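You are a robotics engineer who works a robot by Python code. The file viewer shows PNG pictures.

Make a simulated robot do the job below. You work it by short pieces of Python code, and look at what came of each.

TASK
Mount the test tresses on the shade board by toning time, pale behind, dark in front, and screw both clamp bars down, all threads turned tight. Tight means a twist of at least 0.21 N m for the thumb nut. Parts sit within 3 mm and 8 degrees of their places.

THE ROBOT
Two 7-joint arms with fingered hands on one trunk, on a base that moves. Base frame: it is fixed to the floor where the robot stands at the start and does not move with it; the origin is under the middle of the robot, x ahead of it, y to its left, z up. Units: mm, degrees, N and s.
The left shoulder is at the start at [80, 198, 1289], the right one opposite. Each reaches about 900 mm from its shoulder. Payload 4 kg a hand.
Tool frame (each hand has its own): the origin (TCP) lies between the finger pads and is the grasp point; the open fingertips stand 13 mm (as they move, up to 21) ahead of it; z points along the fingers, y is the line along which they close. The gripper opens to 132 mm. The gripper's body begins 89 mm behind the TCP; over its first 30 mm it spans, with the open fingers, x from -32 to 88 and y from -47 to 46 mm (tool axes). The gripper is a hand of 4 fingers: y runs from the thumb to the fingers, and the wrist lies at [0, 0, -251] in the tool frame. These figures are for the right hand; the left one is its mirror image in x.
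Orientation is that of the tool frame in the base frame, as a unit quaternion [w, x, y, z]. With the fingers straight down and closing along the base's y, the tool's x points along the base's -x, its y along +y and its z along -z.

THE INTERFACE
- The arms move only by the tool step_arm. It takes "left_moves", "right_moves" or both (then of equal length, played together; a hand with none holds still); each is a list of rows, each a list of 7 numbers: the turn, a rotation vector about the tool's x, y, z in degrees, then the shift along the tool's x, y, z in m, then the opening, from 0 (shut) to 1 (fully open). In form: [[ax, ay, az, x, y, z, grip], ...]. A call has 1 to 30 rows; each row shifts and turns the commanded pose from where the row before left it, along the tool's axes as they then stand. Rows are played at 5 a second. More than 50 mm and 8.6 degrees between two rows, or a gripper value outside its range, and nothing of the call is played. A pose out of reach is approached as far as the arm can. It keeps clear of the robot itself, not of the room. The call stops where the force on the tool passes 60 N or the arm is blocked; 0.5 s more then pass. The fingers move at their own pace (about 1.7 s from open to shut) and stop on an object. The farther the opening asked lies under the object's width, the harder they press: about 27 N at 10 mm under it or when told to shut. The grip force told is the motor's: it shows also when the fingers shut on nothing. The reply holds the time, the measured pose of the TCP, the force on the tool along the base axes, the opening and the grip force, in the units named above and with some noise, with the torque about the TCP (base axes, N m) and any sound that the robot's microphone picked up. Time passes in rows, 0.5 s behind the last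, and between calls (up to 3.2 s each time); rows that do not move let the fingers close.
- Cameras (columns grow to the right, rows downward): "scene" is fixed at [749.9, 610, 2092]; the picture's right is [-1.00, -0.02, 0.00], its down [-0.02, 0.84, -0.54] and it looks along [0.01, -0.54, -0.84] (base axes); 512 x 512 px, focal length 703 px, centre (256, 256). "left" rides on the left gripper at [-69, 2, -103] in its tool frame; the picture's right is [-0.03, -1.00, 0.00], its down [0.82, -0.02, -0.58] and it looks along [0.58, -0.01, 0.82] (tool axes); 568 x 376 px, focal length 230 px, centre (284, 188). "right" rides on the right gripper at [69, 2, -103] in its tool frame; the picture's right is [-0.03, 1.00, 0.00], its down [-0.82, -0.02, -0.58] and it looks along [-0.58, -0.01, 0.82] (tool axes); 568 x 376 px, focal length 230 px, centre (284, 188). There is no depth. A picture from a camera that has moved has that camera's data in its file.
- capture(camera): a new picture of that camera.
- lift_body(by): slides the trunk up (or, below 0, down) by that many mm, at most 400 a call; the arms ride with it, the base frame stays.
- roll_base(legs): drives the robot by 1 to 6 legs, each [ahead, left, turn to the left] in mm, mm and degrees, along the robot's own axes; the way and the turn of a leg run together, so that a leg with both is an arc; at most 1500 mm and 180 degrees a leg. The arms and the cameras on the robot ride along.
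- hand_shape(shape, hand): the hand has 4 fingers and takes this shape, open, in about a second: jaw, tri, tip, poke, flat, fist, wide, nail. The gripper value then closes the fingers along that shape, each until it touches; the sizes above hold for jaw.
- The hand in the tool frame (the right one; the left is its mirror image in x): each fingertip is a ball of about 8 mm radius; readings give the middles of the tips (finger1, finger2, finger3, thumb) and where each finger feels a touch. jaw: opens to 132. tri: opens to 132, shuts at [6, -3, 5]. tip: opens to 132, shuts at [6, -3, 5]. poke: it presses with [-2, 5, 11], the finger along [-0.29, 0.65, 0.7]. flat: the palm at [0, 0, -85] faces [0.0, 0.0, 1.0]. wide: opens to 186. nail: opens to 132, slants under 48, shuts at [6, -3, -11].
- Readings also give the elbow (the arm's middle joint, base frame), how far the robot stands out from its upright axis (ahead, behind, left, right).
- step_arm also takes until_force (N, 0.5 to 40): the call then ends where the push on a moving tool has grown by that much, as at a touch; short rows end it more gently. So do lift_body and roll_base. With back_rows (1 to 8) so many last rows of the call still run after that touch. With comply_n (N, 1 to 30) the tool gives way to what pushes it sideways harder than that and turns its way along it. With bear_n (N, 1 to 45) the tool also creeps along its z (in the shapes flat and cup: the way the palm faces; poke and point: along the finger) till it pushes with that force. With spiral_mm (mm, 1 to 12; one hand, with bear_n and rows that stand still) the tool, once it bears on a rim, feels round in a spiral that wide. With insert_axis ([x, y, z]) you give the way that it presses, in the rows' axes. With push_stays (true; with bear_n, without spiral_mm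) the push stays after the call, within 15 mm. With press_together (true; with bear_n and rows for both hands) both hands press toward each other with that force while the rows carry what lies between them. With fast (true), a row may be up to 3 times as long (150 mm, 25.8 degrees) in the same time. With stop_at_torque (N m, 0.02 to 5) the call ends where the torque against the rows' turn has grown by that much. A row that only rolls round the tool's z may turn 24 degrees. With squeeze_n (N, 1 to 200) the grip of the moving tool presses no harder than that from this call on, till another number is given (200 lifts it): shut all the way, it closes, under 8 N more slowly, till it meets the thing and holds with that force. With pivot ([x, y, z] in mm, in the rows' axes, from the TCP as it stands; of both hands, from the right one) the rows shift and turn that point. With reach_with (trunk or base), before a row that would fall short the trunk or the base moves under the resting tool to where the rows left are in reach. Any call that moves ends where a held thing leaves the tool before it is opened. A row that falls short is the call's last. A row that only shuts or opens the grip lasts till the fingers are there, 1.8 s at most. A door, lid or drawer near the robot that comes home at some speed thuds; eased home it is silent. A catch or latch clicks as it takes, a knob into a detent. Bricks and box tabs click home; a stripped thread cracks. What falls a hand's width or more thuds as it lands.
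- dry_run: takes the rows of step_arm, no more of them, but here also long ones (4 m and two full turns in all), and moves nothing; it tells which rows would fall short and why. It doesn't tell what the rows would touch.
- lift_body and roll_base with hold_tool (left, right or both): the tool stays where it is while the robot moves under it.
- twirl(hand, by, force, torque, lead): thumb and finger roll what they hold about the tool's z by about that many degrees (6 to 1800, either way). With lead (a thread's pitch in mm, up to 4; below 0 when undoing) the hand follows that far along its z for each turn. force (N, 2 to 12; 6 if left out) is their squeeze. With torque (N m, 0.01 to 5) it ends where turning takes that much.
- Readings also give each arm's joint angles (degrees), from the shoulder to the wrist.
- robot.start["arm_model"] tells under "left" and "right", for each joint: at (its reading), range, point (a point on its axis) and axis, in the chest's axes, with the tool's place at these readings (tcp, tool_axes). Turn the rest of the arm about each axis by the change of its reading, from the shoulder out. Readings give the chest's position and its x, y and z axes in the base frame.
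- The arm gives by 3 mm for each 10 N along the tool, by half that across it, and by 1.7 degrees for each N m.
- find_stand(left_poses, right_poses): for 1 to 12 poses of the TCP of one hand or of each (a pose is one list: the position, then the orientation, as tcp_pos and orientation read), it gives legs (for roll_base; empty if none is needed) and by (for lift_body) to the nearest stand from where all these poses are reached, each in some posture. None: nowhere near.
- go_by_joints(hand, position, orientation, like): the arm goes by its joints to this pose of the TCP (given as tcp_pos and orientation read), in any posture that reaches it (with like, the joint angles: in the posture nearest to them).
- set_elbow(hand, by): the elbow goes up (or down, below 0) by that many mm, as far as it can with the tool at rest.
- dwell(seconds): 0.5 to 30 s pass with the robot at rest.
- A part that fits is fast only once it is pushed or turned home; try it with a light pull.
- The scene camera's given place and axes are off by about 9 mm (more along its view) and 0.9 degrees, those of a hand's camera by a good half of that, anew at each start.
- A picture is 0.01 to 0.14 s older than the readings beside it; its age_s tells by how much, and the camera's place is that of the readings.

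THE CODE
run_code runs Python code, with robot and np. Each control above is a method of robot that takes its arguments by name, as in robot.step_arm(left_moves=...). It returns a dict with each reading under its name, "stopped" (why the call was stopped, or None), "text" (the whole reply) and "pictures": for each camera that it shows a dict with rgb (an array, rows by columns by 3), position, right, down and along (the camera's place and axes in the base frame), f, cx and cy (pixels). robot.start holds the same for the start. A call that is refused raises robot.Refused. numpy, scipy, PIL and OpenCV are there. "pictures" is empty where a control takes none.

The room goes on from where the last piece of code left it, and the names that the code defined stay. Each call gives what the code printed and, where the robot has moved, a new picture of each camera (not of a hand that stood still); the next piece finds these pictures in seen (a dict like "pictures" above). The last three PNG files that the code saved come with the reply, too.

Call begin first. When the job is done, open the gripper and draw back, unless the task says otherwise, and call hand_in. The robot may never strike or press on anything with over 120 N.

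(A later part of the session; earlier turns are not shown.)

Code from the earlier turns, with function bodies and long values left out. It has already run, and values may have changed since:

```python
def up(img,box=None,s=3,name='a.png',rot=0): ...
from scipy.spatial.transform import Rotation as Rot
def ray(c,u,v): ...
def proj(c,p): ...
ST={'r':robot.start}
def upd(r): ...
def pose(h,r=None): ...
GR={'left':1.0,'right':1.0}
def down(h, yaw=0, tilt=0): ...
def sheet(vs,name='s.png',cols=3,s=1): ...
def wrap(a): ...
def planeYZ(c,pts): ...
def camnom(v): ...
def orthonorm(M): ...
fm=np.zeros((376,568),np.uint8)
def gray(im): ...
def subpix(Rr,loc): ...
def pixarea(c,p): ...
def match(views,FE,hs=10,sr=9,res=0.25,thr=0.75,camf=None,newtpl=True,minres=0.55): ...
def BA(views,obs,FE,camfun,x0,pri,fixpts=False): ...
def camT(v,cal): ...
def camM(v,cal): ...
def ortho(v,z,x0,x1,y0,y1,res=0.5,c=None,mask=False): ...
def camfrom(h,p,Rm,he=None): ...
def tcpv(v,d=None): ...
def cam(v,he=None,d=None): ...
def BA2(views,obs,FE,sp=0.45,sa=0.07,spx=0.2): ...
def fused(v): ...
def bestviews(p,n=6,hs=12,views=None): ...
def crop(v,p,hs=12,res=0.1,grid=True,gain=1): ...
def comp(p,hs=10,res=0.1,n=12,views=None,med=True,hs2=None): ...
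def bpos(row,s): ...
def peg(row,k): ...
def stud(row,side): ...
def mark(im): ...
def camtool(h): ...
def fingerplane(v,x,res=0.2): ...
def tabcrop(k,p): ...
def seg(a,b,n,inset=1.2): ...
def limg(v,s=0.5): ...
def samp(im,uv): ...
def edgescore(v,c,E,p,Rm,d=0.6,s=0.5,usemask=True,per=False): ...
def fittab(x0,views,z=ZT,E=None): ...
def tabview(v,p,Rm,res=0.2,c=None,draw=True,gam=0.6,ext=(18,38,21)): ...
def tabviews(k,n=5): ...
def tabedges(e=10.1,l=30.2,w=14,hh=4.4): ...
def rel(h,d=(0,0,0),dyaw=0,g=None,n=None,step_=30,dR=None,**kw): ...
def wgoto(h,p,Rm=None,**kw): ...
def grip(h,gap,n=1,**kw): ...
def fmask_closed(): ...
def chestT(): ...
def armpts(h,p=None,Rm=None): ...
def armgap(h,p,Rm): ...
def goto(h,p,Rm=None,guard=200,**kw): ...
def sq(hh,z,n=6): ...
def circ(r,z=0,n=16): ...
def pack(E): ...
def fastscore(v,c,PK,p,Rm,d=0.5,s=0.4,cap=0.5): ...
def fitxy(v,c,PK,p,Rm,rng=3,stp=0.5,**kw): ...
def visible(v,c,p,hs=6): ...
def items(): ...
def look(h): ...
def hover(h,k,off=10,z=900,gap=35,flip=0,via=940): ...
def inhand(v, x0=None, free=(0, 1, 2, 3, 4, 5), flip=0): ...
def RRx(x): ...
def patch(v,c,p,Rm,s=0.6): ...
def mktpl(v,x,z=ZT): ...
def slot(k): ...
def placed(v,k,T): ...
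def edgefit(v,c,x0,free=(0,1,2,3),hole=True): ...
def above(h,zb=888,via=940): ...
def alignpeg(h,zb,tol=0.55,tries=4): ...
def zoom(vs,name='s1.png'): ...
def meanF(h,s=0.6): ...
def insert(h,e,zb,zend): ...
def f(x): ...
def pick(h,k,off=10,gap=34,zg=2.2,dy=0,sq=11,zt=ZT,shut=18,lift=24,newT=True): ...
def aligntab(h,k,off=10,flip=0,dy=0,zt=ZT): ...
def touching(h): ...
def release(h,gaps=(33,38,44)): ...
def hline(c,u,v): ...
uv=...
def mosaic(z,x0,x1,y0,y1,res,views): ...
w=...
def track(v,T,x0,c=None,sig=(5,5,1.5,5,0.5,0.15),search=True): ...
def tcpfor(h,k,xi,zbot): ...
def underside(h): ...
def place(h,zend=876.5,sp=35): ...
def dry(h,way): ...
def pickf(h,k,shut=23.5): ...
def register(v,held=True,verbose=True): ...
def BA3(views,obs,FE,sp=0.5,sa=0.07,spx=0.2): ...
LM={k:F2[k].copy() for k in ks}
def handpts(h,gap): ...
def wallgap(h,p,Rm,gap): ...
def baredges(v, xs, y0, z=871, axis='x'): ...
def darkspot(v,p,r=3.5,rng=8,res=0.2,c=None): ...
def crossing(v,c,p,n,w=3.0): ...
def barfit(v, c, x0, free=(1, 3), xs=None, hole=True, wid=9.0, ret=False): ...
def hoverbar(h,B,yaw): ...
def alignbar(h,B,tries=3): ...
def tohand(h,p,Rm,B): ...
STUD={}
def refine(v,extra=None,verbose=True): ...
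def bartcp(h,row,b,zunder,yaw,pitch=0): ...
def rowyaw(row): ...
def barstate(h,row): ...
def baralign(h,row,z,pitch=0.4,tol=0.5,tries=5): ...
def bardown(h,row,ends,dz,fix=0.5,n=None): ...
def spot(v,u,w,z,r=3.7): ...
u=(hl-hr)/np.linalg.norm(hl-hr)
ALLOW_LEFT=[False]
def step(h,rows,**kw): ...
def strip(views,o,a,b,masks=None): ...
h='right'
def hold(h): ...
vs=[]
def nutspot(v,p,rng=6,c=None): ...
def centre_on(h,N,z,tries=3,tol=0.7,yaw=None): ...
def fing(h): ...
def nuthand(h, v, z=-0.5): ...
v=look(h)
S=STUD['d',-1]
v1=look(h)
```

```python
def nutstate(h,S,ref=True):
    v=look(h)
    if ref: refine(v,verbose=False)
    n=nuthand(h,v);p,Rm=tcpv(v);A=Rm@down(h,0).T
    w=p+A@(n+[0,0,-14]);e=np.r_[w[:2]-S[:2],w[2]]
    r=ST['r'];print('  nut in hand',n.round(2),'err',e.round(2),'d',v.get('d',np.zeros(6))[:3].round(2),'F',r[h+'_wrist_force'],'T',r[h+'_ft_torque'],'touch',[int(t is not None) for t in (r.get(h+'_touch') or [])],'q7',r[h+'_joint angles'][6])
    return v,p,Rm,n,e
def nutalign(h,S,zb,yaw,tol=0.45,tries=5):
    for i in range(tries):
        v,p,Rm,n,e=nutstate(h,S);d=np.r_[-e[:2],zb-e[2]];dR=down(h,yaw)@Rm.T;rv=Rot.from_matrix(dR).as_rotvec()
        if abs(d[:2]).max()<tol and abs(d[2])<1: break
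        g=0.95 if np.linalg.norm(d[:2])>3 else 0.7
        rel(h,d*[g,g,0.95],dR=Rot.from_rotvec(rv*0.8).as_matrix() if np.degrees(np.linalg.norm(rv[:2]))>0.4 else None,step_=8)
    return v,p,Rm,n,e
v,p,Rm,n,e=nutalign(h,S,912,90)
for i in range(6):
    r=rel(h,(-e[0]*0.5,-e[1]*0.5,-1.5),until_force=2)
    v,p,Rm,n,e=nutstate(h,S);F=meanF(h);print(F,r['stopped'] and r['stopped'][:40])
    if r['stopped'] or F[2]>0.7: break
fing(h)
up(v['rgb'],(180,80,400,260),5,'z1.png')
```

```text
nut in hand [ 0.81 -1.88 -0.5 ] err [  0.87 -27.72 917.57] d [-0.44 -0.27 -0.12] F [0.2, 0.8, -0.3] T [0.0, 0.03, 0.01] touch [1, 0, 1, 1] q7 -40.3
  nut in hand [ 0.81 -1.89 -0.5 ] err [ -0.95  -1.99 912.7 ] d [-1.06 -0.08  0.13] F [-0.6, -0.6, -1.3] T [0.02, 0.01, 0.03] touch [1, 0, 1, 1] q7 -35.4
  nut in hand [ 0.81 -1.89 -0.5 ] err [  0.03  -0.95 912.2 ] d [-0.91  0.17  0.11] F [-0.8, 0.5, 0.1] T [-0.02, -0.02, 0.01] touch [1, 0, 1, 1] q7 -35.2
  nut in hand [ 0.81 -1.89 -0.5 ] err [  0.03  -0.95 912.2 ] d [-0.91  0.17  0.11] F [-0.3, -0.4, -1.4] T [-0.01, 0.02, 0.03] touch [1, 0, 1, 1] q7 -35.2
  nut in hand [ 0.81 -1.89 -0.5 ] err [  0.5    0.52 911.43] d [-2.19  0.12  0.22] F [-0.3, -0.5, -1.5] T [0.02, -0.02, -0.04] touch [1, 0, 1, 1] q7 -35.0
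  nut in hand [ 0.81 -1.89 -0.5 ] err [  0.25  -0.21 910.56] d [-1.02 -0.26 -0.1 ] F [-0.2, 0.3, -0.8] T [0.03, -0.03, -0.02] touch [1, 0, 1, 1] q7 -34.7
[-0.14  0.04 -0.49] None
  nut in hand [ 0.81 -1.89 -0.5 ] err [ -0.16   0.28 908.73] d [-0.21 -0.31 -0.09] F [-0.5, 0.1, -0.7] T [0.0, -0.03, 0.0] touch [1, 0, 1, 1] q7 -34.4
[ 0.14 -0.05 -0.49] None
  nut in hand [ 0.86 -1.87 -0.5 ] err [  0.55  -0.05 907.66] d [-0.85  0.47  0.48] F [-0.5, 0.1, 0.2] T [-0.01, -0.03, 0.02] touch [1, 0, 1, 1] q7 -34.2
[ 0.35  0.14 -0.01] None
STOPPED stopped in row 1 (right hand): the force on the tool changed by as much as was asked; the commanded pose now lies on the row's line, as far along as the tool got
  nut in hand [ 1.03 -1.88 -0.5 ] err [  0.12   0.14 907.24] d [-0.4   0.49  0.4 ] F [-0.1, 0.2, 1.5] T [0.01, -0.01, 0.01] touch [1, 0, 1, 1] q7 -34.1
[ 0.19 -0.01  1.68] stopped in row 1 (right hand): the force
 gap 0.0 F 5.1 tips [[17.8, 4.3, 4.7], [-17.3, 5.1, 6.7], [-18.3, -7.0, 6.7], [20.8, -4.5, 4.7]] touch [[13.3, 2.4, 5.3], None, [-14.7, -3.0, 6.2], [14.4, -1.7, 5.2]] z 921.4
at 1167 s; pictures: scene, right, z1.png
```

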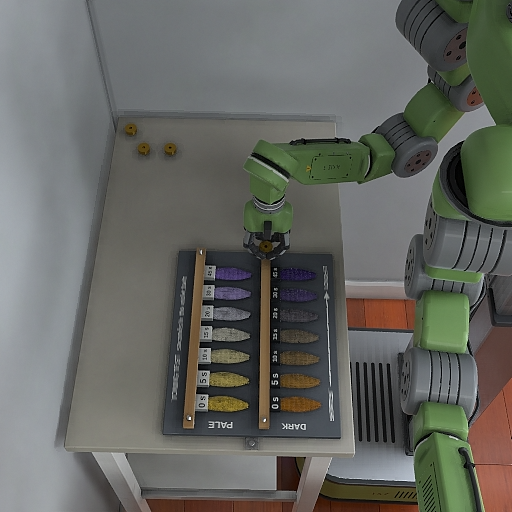

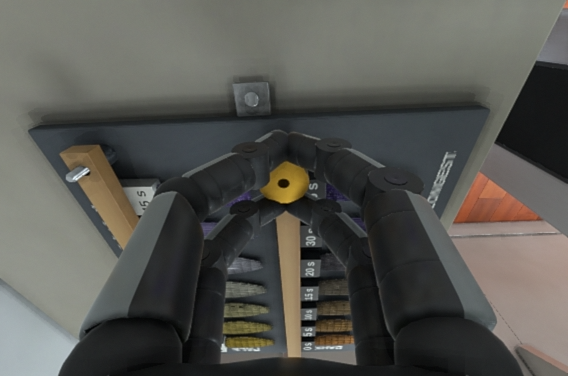

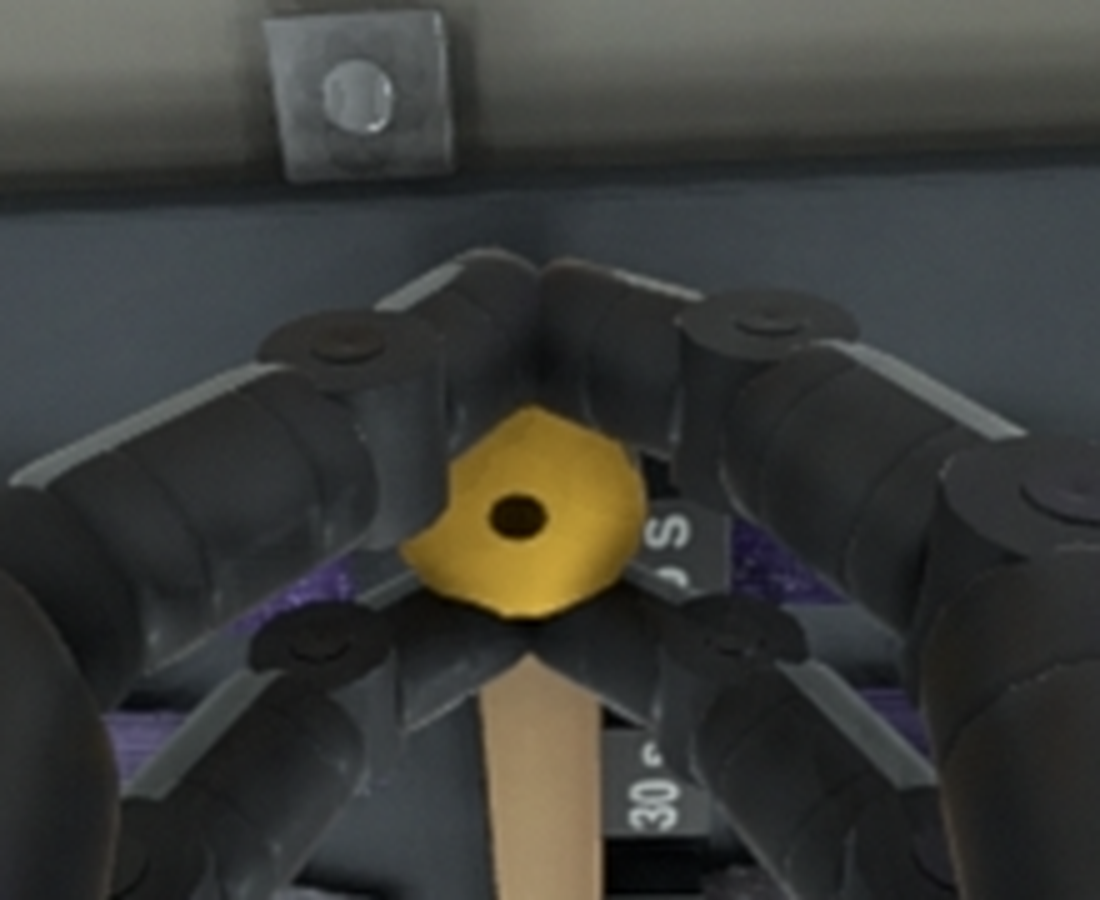

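```python
def turn(h,deg,n=None,per=8,piv=None,lead=0,**kw):
    k=int(np.ceil(abs(deg)/per));a=deg/k
    rows=[[0,0,a,0,0,lead*a/360/1000,GR[h]]]*k
    if piv is not None: kw['pivot']=[-piv[0] if h=='right' else piv[0],piv[1] if h=='right' else -piv[1],0]
    return step(h,rows,**kw)
for i in range(3):
    r=turn(h,60,piv=n,bear_n=2,stop_at_torque=0.15)
    print(r['stopped'],pose(h)[0],r['right_wrist_force'],r['right_ft_torque'],[l for l in r['text'].split('\n') if 'sound' in l or 'hear' in l])
    v,p,Rm,n,e=nutstate(h,S)
    if r['stopped'] or np.hypot(*e[:2])>2: break
fing(h);print(meanF(h))
up(v['rgb'],(180,80,400,260),5,'z1.png')
```

```text
None [ 740.6 -173.5  920. ] [1.9, 0.2, -0.6] [0.01, 0.01, 0.02] []
  nut in hand [ 0.96 -1.94 -0.5 ] err [  0.34   0.94 904.35] d [-0.67  0.63 -0.05] F [0.9, 0.2, -0.6] T [0.01, -0.02, 0.01] touch [1, 0, 1, 1] q7 17.7
None [ 742.8 -172.5  915.1] [1.4, -2.8, 0.4] [-0.05, 0.0, 0.03] []
  nut in hand [ 0.84 -2.64 -0.5 ] err [  0.83  -0.15 899.89] d [-0.36  0.92  0.1 ] F [1.6, -3.0, 0.8] T [-0.06, -0.06, 0.03] touch [1, 0, 1, 1] q7 74.2
None [ 744.5 -174.   914.5] [0.2, -3.9, 1.5] [-0.09, 0.0, 0.01] []
  nut in hand [ 0.93 -2.54 -0.5 ] err [  0.22  -0.57 899.37] d [-0.2  -0.08 -0.45] F [-0.3, -3.0, 1.2] T [-0.1, 0.0, 0.04] touch [0, 0, 1, 0] q7 133.7
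 gap 0.0 F 5.3 tips [[18.0, 4.1, 3.8], [-17.3, 5.1, 6.7], [-18.3, -7.0, 6.7], [19.8, -4.9, 5.4]] touch [None, None, [-15.6, -3.9, 6.0], None] z 914.5
[-0.81 -3.31  1.41]
at 1176 s; pictures: scene, right, z1.png
```

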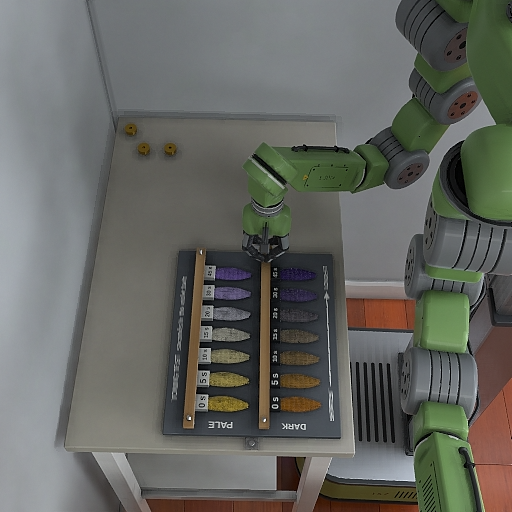

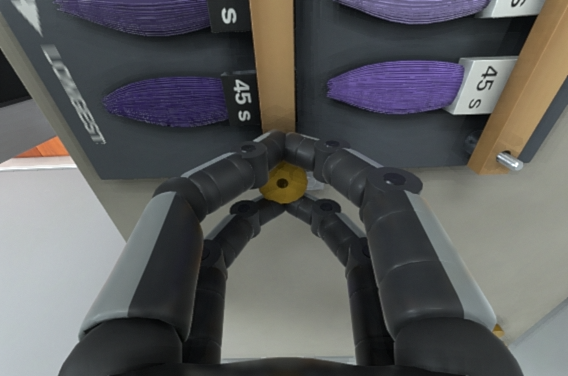

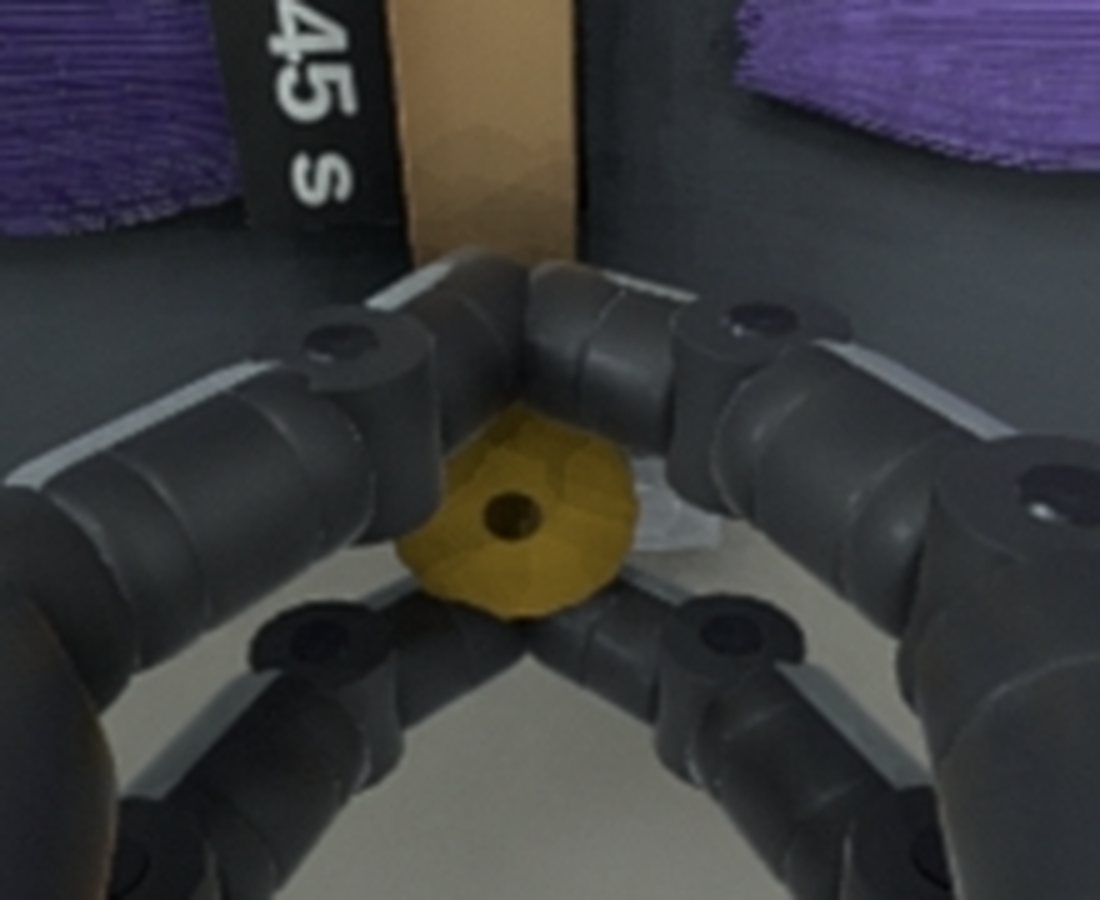

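```python
ALLOW_LEFT[0]=True
r=grip(h,28,4);print(r['stopped'],meanF(h));fing(h)
v,p,Rm,n,e=nutstate(h,S);print(p)
up(v['rgb'],(180,80,400,260),5,'z1.png')
```

```text
None [ 0.22 -0.16 -0.08]
 gap 28.8 F 0.1 tips [[18.3, 22.2, 5.5], [-17.5, 23.2, 5.2], [-17.8, -22.0, 5.0], [18.7, -23.2, 4.7]] touch None z 913.6
  nut in hand [ 1.11 -3.21 -0.5 ] err [  0.25  -0.83 898.99] d [-0.1   0.06  0.21] F [0.1, 0.7, -0.1] T [-0.01, -0.02, 0.03] touch [] q7 133.6
[ 742.99763598 -173.02407857  913.50555365]
at 1179 s; pictures: scene, right, z1.png
```

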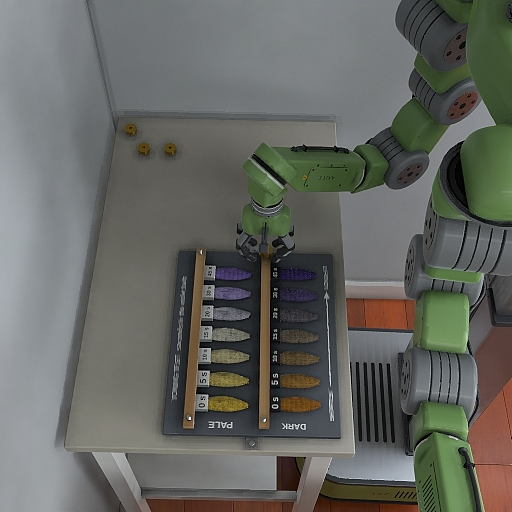

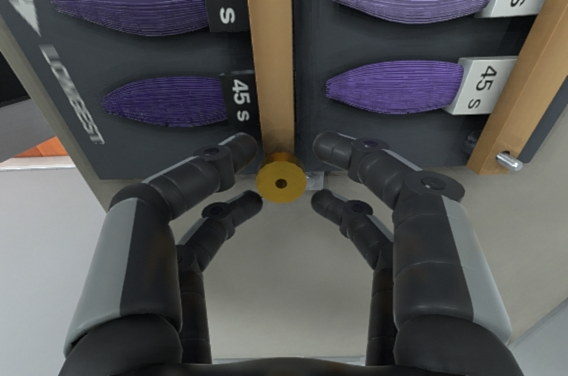

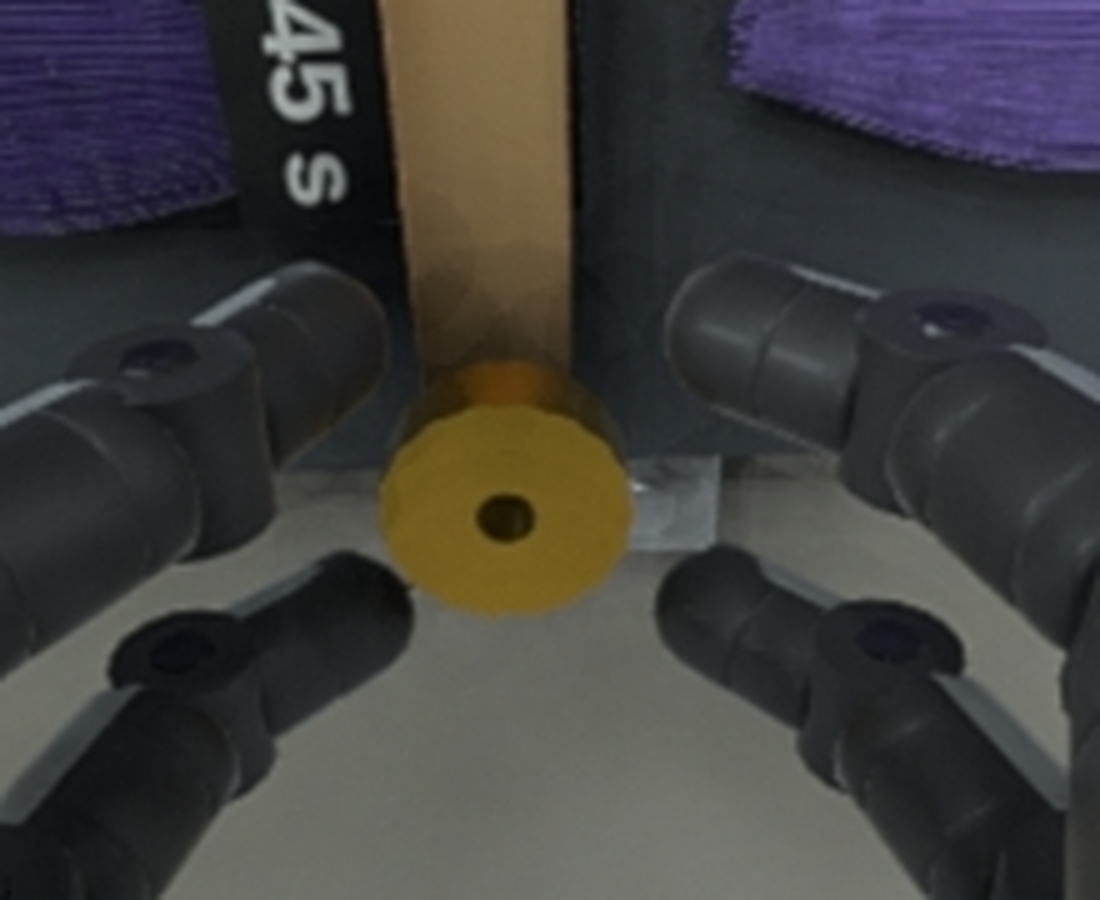

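```python
def holeray(v,guess):
    r=darkspot(dict(v,fm=np.zeros_like(fm)),np.array(guess,float),3.3,6)
    if r is None: return None
    c=cam(v);return ray(c,*proj(c,r[0]))
def tri(rays):
    A=np.zeros((3,3));b=np.zeros(3)
    for o,d in rays:
        d=d/np.linalg.norm(d);P=np.eye(3)-np.outer(d,d);A+=P;b+=P@o
    x=np.linalg.solve(A,b)
    return x,np.array([np.linalg.norm((np.eye(3)-np.outer(d,d)/(d@d))@(x-o)) for o,d in rays])
def yawof(h):
    M=pose(h)[1]@down(h,0).T;return np.degrees(np.arctan2(M[1,0],M[0,0]))
def q7(h): return ST['r'][h+'_joint angles'][6]
def over(h,S,z,tol=0.5,tries=3,guess=None):
    for i in range(tries):
        v=look(h);refine(v,verbose=False);p,Rm=tcpv(v);d=np.r_[S[:2],z]-p
        M=Rm@down(h,0).T;dR=down(h,np.degrees(np.arctan2(M[1,0],M[0,0])))@Rm.T;rv=Rot.from_matrix(dR).as_rotvec()
        if (abs(d).max()<tol and np.degrees(np.linalg.norm(rv))<0.6) or i==tries-1: break
        rel(h,d*(0.9 if abs(d).max()>2 else 0.7),dR=Rot.from_rotvec(rv*0.8).as_matrix() if np.degrees(np.linalg.norm(rv))>0.4 else None,step_=8)
    return v,d
rays=[holeray(v,[S[0],S[1],913])]
v,d=over(h,S,913.5);print(d)
for i in range(3):
    r=turn(h,-90,per=18,until_force=None) if False else turn(h,-90,per=18)
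    v=look(h);refine(v,verbose=False);rays.append(holeray(v,[S[0],S[1],913]));print(yawof(h).round(1),q7(h),tcpv(v)[0].round(1),nuthand(h,v),v.get('d'),r['stopped'])
print(tri([r for r in rays if r is not None]))
print(ST['r']['right_joint angles'])
```

```text
[-0.03750634 -0.2025988   0.32069888]
0.1 60.3 [ 739.4 -172.2  913.9] [ 1.19996147 -0.89438839 -0.5       ] [ 0.75115547  0.31709392  0.20972963  0.00076609 -0.00092715  0.05582993] None
89.8 -22.7 [ 738.8 -172.8  913.2] [ 1.03224354 -0.88507385 -0.5       ] [-0.42019327  0.01722623 -0.00991546 -0.00437382  0.00229165  0.01287903] None
  few landmarks 1
-180.0 -107.7 [ 738.8 -172.4  913.8] [ 0.28545074 -0.28527279 -0.5       ] None None
(array([ 739.69778597, -172.77299936,  914.74081334]), array([0.21286608, 0.28314912, 0.3173337 , 0.69535781]))
[-28.6, -43.7, 70.9, 75.7, 134.0, 129.0, -107.7]
at 1186 s; pictures: scene, right
```

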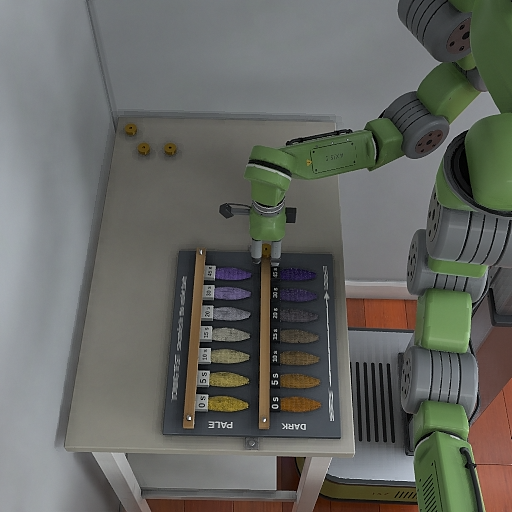

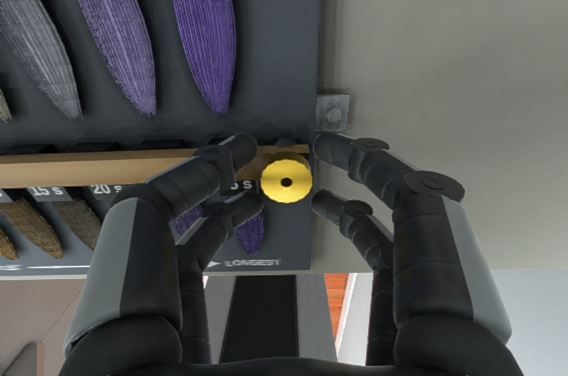

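```python
def sounds(r): return [l for l in r['text'].split('\n') if any(k in l.lower() for k in ('sound','heard','click','crack','thud','micro'))]
def meanFT(h,n=4):
    Fs=[];Ts=[]
    for i in range(n):
        r=grip(h,GR[h]*132,1);Fs.append(r[h+'_wrist_force']);Ts.append(r[h+'_ft_torque'])
    return np.mean(Fs,0).round(2),np.mean(Ts,0).round(3)
grip(h,0,2,squeeze_n=5);grip(h,0,2);fing(h);print(meanF(h))
for i in range(4):
    r=turn(h,62,per=12.5,lead=2,stop_at_torque=0.12)
    print(r['stopped'],pose(h)[0],r['right_wrist_force'],r['right_ft_torque'],sounds(r),q7(h),[int(t is not None) for t in (r.get(h+'_touch') or [])])
    if r['stopped']: break
grip(h,28,4);fing(h)
def windback(h,S,deg,ztop,k=3):
    v=look(h);refine(v,verbose=False);rays=[holeray(v,[S[0],S[1],ztop])]
    for i in range(k):
        r=turn(h,-deg/k,per=18);assert not r['stopped']
        v=look(h);refine(v,verbose=False);rays.append(holeray(v,[S[0],S[1],ztop]))
    x,res=tri([r for r in rays if r is not None]);print(' nut top',x.round(2),res.round(2),'tcp',tcpv(v)[0].round(1),'yaw',yawof(h).round(),'q7',q7(h));return x,v
x,v=windback(h,S,250,913.5)
```

```text
gap 2.1 F 3.5 tips [[17.9, 8.4, 5.2], [-17.8, 6.3, 4.9], [-18.3, -7.2, 4.9], [19.2, -8.1, 3.7]] touch [[12.7, 5.7, 5.3], [-14.1, 3.6, 4.9], [-13.6, -4.5, 5.1], [12.4, -5.7, 3.9]] z 913.7
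[ 0.25 -1.54  0.26]
None [ 740.5 -173.9  913.9] [-0.1, -1.2, -0.2] [-0.01, 0.01, 0.05] [] -49.5 [1, 1, 1, 1]
None [ 741.6 -173.4  912.7] [2.1, 1.4, 0.6] [0.01, 0.0, 0.01] [] 8.3 [1, 1, 1, 1]
None [ 742.7 -173.6  912.4] [1.0, 1.7, 0.9] [-0.03, 0.02, 0.02] [] 64.8 [1, 1, 1, 1]
None [ 742.5 -174.1  912. ] [0.5, -0.2, 2.6] [-0.01, 0.03, 0.03] [] 121.4 [1, 1, 1, 1]
 gap 29.9 F 0.0 tips [[18.4, 22.7, 5.1], [-18.1, 22.1, 4.0], [-18.7, -22.4, 4.6], [18.1, -23.3, 4.7]] touch None z 910.4
  few landmarks 1
 nut top [ 740.05 -172.99  913.39] [0.38 0.17 0.22 0.43] tcp [ 739.7 -173.1  911.8] yaw -178.0 q7 -110.8
at 1202 s; pictures: scene
```

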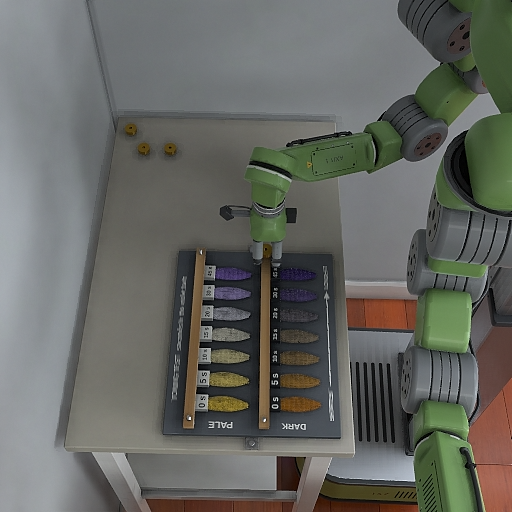

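```python
def stroke(h,S,deg,z,tq=0.1,sq=5,lead=1.5,parts=4):
    over(h,S,z)
    grip(h,0,2,squeeze_n=sq);grip(h,0,1);done=0;y0=yawof(h)
    for i in range(parts):
        r=turn(h,deg/parts,per=12.5,lead=lead,stop_at_torque=tq)
        y1=yawof(h);done+=(y0-y1+90)%360-90;y0=y1
        print('  ',r['stopped'] and r['stopped'][:90],round(done),pose(h)[0],r[h+'_wrist_force'],r[h+'_ft_torque'],sounds(r),q7(h),[int(t is not None) for t in (r.get(h+'_touch') or [])],r[h+'_finger_gap'])
        if r['stopped']: break
    return r,done
for k in range(2):
    r,done=stroke(h,S,250,x[2]-0.3)
    grip(h,28,4);assert not touching(h)
    x,v=windback(h,S,done,x[2]-1.3)
    if r['stopped']: break
```

```text
few landmarks 1
  few landmarks 1
  few landmarks 1
   None 62 [ 741.3 -173.   912.1] [-1.3, -0.4, 0.3] [0.03, 0.05, 0.02] [] -52.8 [1, 0, 1, 1] 0.0
   None 125 [ 741.5 -173.8  912.4] [-1.6, 2.3, 0.1] [0.02, 0.02, 0.06] [] 5.2 [1, 1, 1, 1] 0.0
   None 188 [ 741.6 -173.2  911.6] [1.4, 2.1, -0.3] [0.04, -0.02, 0.02] [] 62.7 [1, 1, 1, 1] 0.0
   None 250 [ 742.9 -174.4  911. ] [0.2, 0.8, 2.2] [-0.01, -0.03, 0.05] [] 119.6 [1, 0, 1, 1] 0.0
  few landmarks 1
 nut top [ 739.85 -173.06  913.16] [0.08 0.08 0.23 0.2 ] tcp [ 740.  -173.5  911.3] yaw -178.0 q7 -112.0
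  few landmarks 1
  few landmarks 1
  few landmarks 1
   None 62 [ 741.3 -174.3  913.2] [-0.3, 2.1, 0.4] [0.04, -0.03, 0.03] [] -54.3 [1, 0, 1, 1] 0.0
   None 125 [ 741.7 -174.   913.1] [0.1, -0.4, -0.5] [0.03, 0.02, 0.01] [] 3.4 [1, 1, 1, 1] 0.0
   None 187 [ 741.8 -174.3  912.5] [1.5, 0.3, 0.2] [-0.04, -0.04, 0.09] [] 60.7 [1, 1, 1, 1] 0.0
   None 250 [ 741.7 -174.   912.1] [-1.7, 1.2, 1.2] [-0.02, 0.0, 0.01] [] 117.7 [1, 0, 1, 1] 0.0
  few landmarks 1
 nut top [ 739.85 -172.81  912.35] [0.36 0.08 0.1  0.41] tcp [ 739.3 -173.   910.4] yaw -178.0 q7 -113.1
at 1239 s; pictures: scene
```

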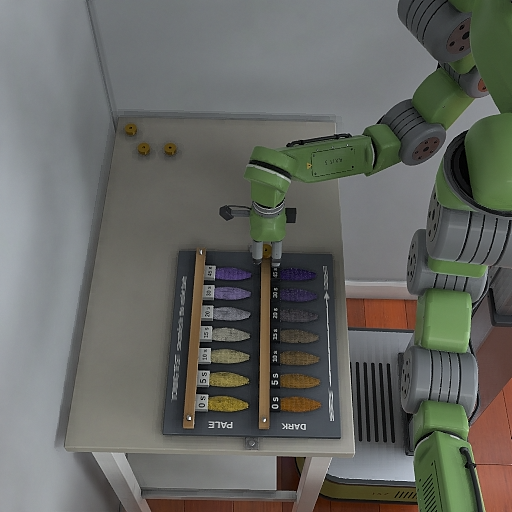

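```python
turn(h,-30,per=15)
for k in range(3):
    r,done=stroke(h,S,300,max(x[2]-0.3,910.8),lead=1.0,parts=3)
    grip(h,28,4);assert not touching(h)
    x,v=windback(h,S,done,x[2]-0.8)
    if r['stopped']: break
up(v['rgb'],(180,80,400,260),5,'z1.png')
```

```text
None 100 [ 741.8 -174.9  910.6] [-0.7, 0.5, 0.3] [0.0, 0.02, -0.02] [] -48.1 [1, 1, 1, 1] 0.1
   None 200 [ 742.7 -174.9  911.5] [1.3, 0.8, 0.2] [0.0, 0.0, 0.04] [] 43.9 [1, 1, 1, 1] 0.1
   None 300 [ 742.3 -174.   913.1] [1.5, 1.8, -1.1] [0.02, -0.03, 0.04] [] 134.7 [1, 1, 1, 1] 0.1
 nut top [ 739.78 -173.1   911.64] [0.11 0.26 0.03 0.14] tcp [ 739.5 -173.5  912.4] yaw -148.0 q7 -141.9
   None 100 [ 741.7 -174.   910.4] [0.5, -0.2, -0.4] [0.02, 0.02, 0.04] [] -48.6 [1, 1, 1, 1] 0.0
   None 200 [ 742.1 -173.8  910.3] [1.1, 1.5, 0.2] [-0.01, -0.03, 0.04] [] 43.9 [1, 1, 1, 1] 0.0
   None 300 [ 742.1 -174.   910.2] [0.7, -0.1, -0.2] [-0.01, 0.02, 0.02] [] 135.5 [1, 1, 1, 1] 0.0
 nut top [ 739.71 -173.08  910.99] [0.11 0.09 0.08 0.08] tcp [ 738.8 -173.5  910.8] yaw -148.0 q7 -142.2
   None 100 [ 741.8 -173.9  909.6] [0.3, 0.6, 0.0] [-0.01, 0.02, 0.04] [] -48.7 [1, 0, 1, 1] 0.1
   None 200 [ 742.  -174.1  909.5] [1.1, 0.5, -0.2] [0.0, -0.07, 0.15] [] 42.6 [1, 0, 1, 1] 0.1
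STOPPED stopped in row 8 (right hand): the torque grew by the amount asked; the commanded pose is now the measured one
   stopped in row 8 (right hand): the torque grew by the amount asked; the commanded pose is  285 [ 742.  -174.1  908.7] [-0.1, -0.1, 0.1] [-0.01, 0.0, 0.19] [] 121.4 [1, 0, 1, 0] 0.1
STOPPED stopped in row 6 (right hand): the force on the tool passed its limit at 64 N (the readings are from after the stop); the commanded pose is now the measured one
Traceback (most recent call last):
  File "code135", line 5, in <module>
    x,v=windback(h,S,done,x[2]-0.8)
        ~~~~~~~~^^^^^^^^^^^^^^^^^^^
  File "code133", line 16, in windback
    r=turn(h,-deg/k,per=18);assert not r['stopped']
  File "code130", line 5, in turn
    return step(h,rows,**kw)
  File "code101", line 6, in step
    if r['stopped'] and ('left the tool' in r['stopped'] and not ALLOW_LEFT[0] or 'limit' in r['stopped'] or 'blocked' in r['stopped']): raise RuntimeError(r['stopped'])
                                                                                                                                         ^^^^^^^^^^^^^^^^^^^^^^^^^^^^^^^^
RuntimeError: stopped in row 6 (right hand): the force on the tool passed its limit at 64 N (the readings are from after the stop); the commanded pose is now the measured one
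at 1290 s; hardest force stop 64 N; pictures: scene, right, left
```

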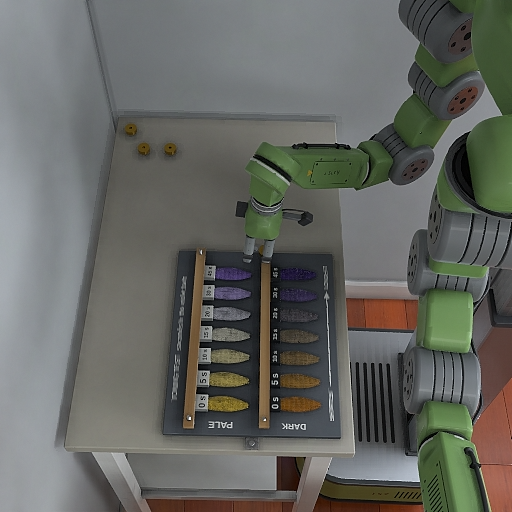

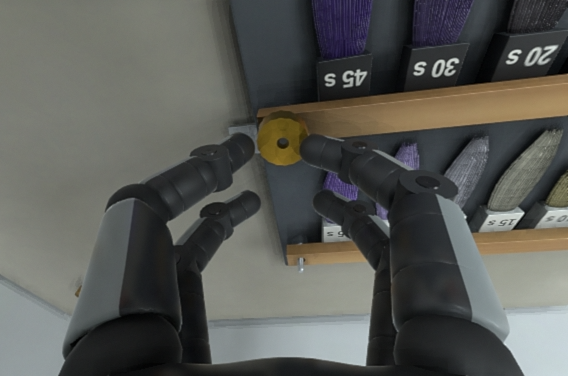

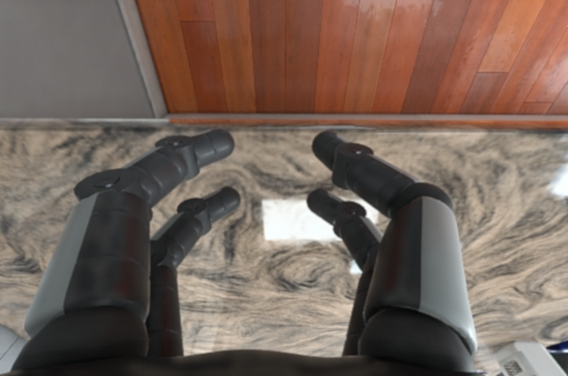

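```python
print(ST['r']['text'])
r=robot.dwell(seconds=1);upd(r);print(r['text'])
v=look(h);refine(v);print(tcpv(v))
up(v['rgb'],(180,60,400,240),5,'z1.png')
```

```text
clock: 1290.5
left_tcp_pos: [508.6, 489.5, 1027.4]
left_orientation: [0.002, 0.706, 0.708, 0.004]
left_wrist_force: [0.1, 1.1, 0.0]
left_ft_torque: [-0.01, -0.03, -0.02]
left_finger_gap: 39.4
left_gripper_force: 0.0
left_shape: tip
left_fingertips: [[-18.4, 27.9, 4.5], [17.9, 28.1, 5.1], [18.6, -28.1, 4.3], [-18.1, -27.9, 5.1]]
left_joint angles: [85.1, -12.3, 71.1, 59.3, 107.1, 162.6, 22.0]
left_elbow: [488.3, 202.5, 1166.3]
right_tcp_pos: [754.5, -174.7, 921.9]
right_orientation: [0.037, 0.031, 0.999, -0.003]
right_wrist_force: [2.3, 5.1, 2.8]
right_ft_torque: [0.1, -0.01, -0.08]
right_finger_gap: 32.0
right_gripper_force: 0.0
right_shape: tip
right_fingertips: [[17.7, 16.3, 2.5], [-18.7, 24.8, 4.4], [-17.8, -23.8, 5.1], [19.1, -24.2, 4.8]]
right_touch: [[15.1, 13.9, 10.0], -, -, -]
right_joint angles: [-28.7, -16.0, 23.4, 109.5, 115.5, 150.4, 59.1]
right_elbow: [486.6, -314.1, 1065.3]
right joints allow a turn about the tool's z of: [120.0, -250.0]
trunk travel left (down, up): [-796.0, 44.0]
robot x, y, heading: [396.7, -120.5, 0.3]
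stands out: [394.0, 276.0, 668.0, 292.0]
chest position: [388.9, -120.5, 1387.8]
chest axes: [[1.0, 0.0016, 0.0062], [-0.0015, 1.0, -0.001], [-0.0062, 0.001, 1.0]]
stops so far: 3, the hardest at 64 N
stopped in row 6 (right hand): the force on the tool passed its limit at 64 N (the readings are from after the stop); the commanded pose is now the measured one
clock: 1291.5
left_tcp_pos: [518.0, 491.9, 1025.7]
left_orientation: [-0.001, 0.707, 0.707, 0.0]
left_wrist_force: [-0.2, 0.2, -0.9]
left_mean force: [0.21, -0.04, 0.0]
left_ft_torque: [0.0, 0.0, -0.01]
left_finger_gap: 39.4
left_gripper_force: 0.0
left_shape: tip
left_fingertips: [[-18.4, 27.9, 4.5], [17.9, 28.1, 5.1], [18.6, -28.1, 4.3], [-18.1, -27.9, 5.1]]
left_joint angles: [84.7, -11.8, 70.7, 59.0, 107.0, 162.6, 22.3]
left_elbow: [491.7, 204.4, 1166.8]
right_tcp_pos: [762.8, -175.7, 916.3]
right_orientation: [0.028, 0.023, 0.999, -0.004]
right_wrist_force: [-0.8, 0.2, -0.4]
right_mean force: [-1.17, 1.34, 2.25]
right_ft_torque: [0.0, 0.0, -0.03]
right_finger_gap: 32.0
right_gripper_force: 0.1
right_shape: tip
right_fingertips: [[18.1, 24.1, 6.1], [-18.7, 24.8, 4.4], [-17.8, -23.8, 5.1], [19.1, -24.2, 4.8]]
right_joint angles: [-28.3, -15.4, 23.6, 108.1, 115.3, 150.8, 57.6]
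right_elbow: [494.1, -312.7, 1065.8]
trunk travel left (down, up): [-796.0, 44.0]
robot x, y, heading: [398.5, -120.5, 0.1]
stands out: [407.0, 275.0, 670.0, 290.0]
chest position: [401.3, -120.0, 1387.2]
chest axes: [[1.0, 0.0013, -0.0009], [-0.0013, 1.0, -0.0014], [0.0009, 0.0014, 1.0]]
stops so far: 3, the hardest at 64 N
  refine [ 0.26  0.64 -0.57 -0.08  0.04  0.06] ['d20', 'd30', 'd45', 'p15'] res 0.22
(array([ 761.10426365, -174.66985952,  916.02461877]), array([[-0.99748161,  0.04482435,  0.05496565],
       [ 0.04433814,  0.99896619, -0.01003398],
       [-0.05535859, -0.00757164, -0.99843783]]))
at 1292 s; pictures: scene, right, left, z1.png
```

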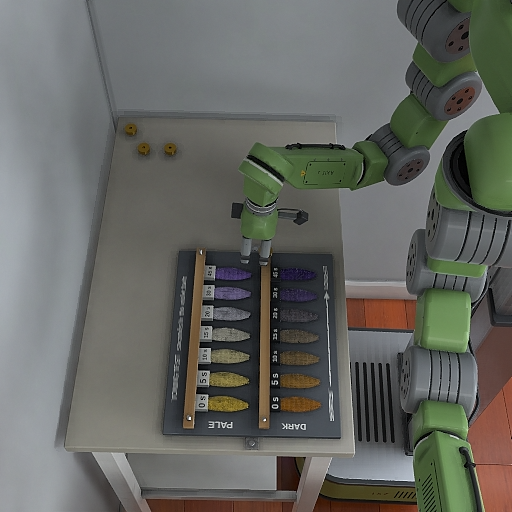

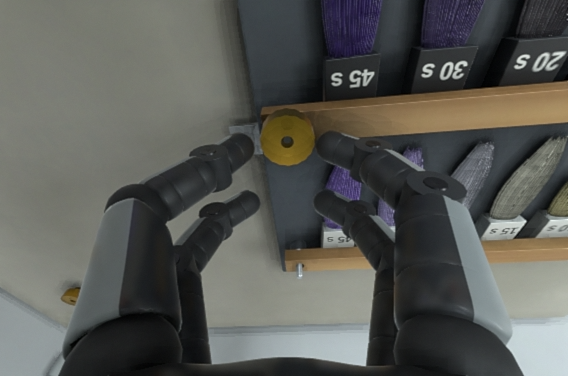

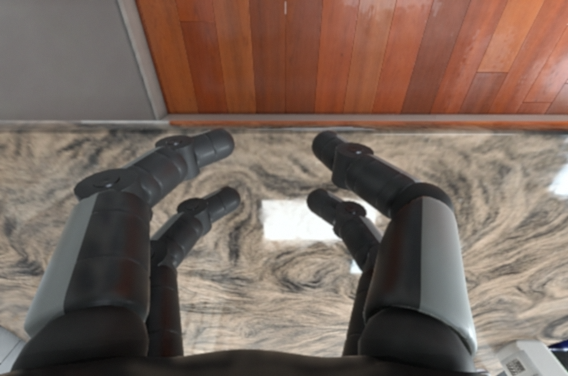

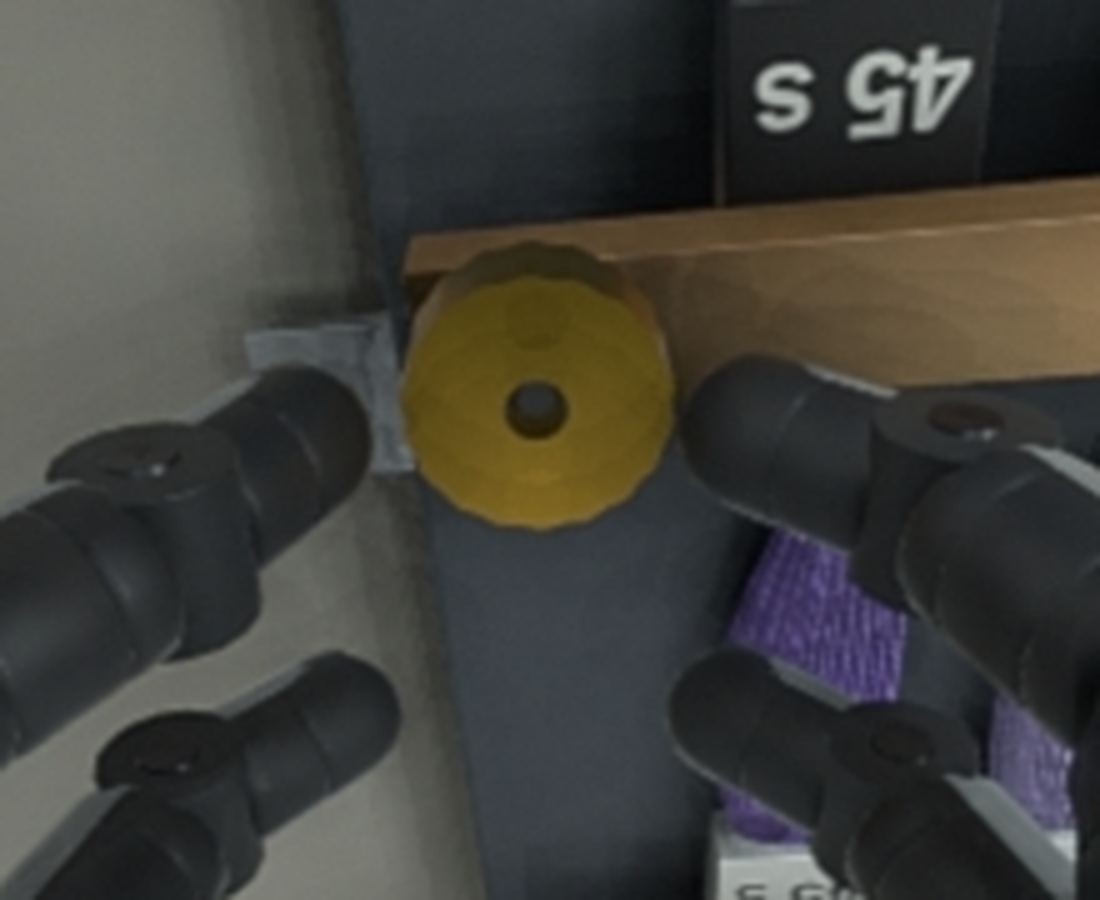

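```python
rel(h,(0,0,25),step_=8,until_force=5)
wgoto(h,[S[0],S[1],932],down(h,0),step_=10)
v=look(h);refine(v);rays=[holeray(v,[S[0],S[1],910])];vs=[v]
for yw in (90,178):
    wgoto(h,[S[0],S[1],932],down(h,yw));v=look(h);refine(v);rays.append(holeray(v,[S[0],S[1],910]));vs.append(v)
print(tri([r for r in rays if r is not None]))
# low-angle look at the gap under the nut
wgoto(h,[S[0]-5,S[1],945],down(h,90))
wgoto(h,[S[0]-60,S[1]+10,935],down(h,0,-15),step_=15);v=look(h);refine(v);vs.append(v)
sheet(vs,'z1.png',2,1.5)
uv=proj(cam(v),np.array([S[0],S[1],900]));u,w=int(uv[0]),int(uv[1]);up(v['rgb'],(u-60,w-45,u+60,w+45),8,'z2.png')
```

```text
Traceback (most recent call last):
  File "code137", line 2, in <module>
    wgoto(h,[S[0],S[1],932],down(h,0),step_=10)
    ~~~~~^^^^^^^^^^^^^^^^^^^^^^^^^^^^^^^^^^^^^^
  File "code25", line 12, in wgoto
    def wgoto(h,p,Rm=None,**kw): return goto(h,np.array(p,float)-NOM[h]['b'],Rm,**kw)
                                        ~~~~^^^^^^^^^^^^^^^^^^^^^^^^^^^^^^^^^^^^^^^^^
  File "code27", line 21, in goto
    r=_goto(h,p,Rm,**kw)
  File "code10", line 15, in goto
    dy=wrap(yawof(h,Rm)-yawof(h,R0));q7=ST['r'][h+'_joint angles'][6]
            ~~~~~^^^^^^
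TypeError: yawof() takes 1 positional argument but 2 were given
at 1293 s; pictures: scene, right
```

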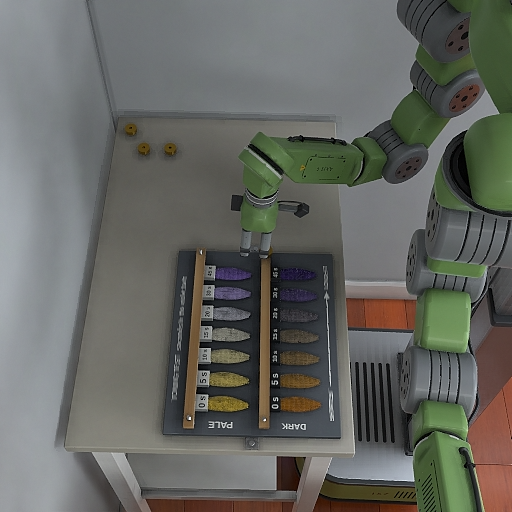

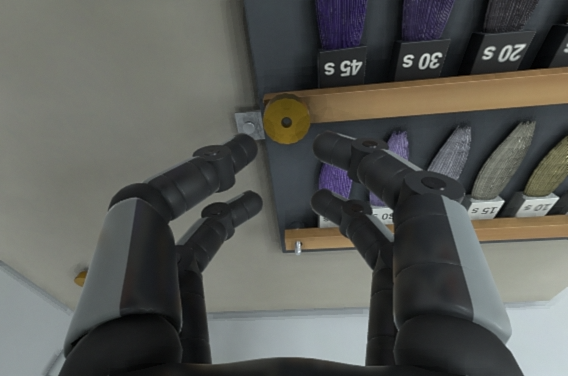

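```python
def yawof(h,Rm=None):
    M=(pose(h)[1] if Rm is None else Rm)@down(h,0).T;return np.degrees(np.arctan2(M[1,0],M[0,0]))
import types
new={'turn','tri','over','q7','hold','sounds','stroke','fing','S','N','NZ','NH','nutspot','nuthand','nutstate','nutalign','windback','holeray','centre_on','meanFT','rays','vs','ims','done','shp'}
def names(co):
    s=set(co.co_names)
    for c in co.co_consts:
        if isinstance(c,types.CodeType): s|=names(c)
    return s
for k,f in list(globals().items()):
    if isinstance(f,types.FunctionType) and f.__code__.co_filename.startswith('code') and k not in new:
        u=names(f.__code__)&new
        if u: print(k,u)
```

```text
sa {'S'}
sb {'S'}
at 1293 s; pictures: none, as the robot has not moved
```

```python
wgoto(h,[S[0],S[1],932],down(h,0),step_=10)
v=look(h);refine(v);rays=[holeray(v,[S[0],S[1],910])];vs=[v]
for yw in (90,178):
    wgoto(h,[S[0],S[1],932],down(h,yw));v=look(h);refine(v);rays.append(holeray(v,[S[0],S[1],910]));vs.append(v)
print(tri([r for r in rays if r is not None]))
wgoto(h,[S[0],S[1],940],down(h,90))
wgoto(h,[S[0]+50,S[1]-100,920],down(h,90),step_=15) if False else None
wgoto(h,[S[0]+8,S[1]-90,940],down(h,90),step_=15)
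wgoto(h,[S[0]+8,S[1]-90,890],down(h,90),step_=15);v=look(h);refine(v);vs.append(v)
sheet(vs,'z1.png',2,1.5)
uv=proj(cam(v),np.array([S[0],S[1],900]));u,w=int(uv[0]),int(uv[1]);up(v['rgb'],(u-60,w-45,u+60,w+45),8,'z2.png')
```

```text
refine [-0.39  0.11  0.1  -0.01  0.04  0.07] ['d20', 'd30', 'd45', 'p10', 'p45'] res 0.15
  refine [-0.57 -0.92 -0.5  -0.03  0.    0.01] ['d20', 'd30'] res 0.06
  few landmarks 1
(array([ 739.53175474, -173.2701936 ,  911.20645093]), array([0.18819506, 0.5599885 , 0.44023225]))
  few landmarks 0
at 1308 s; pictures: scene, right, z1.png, z2.png
```

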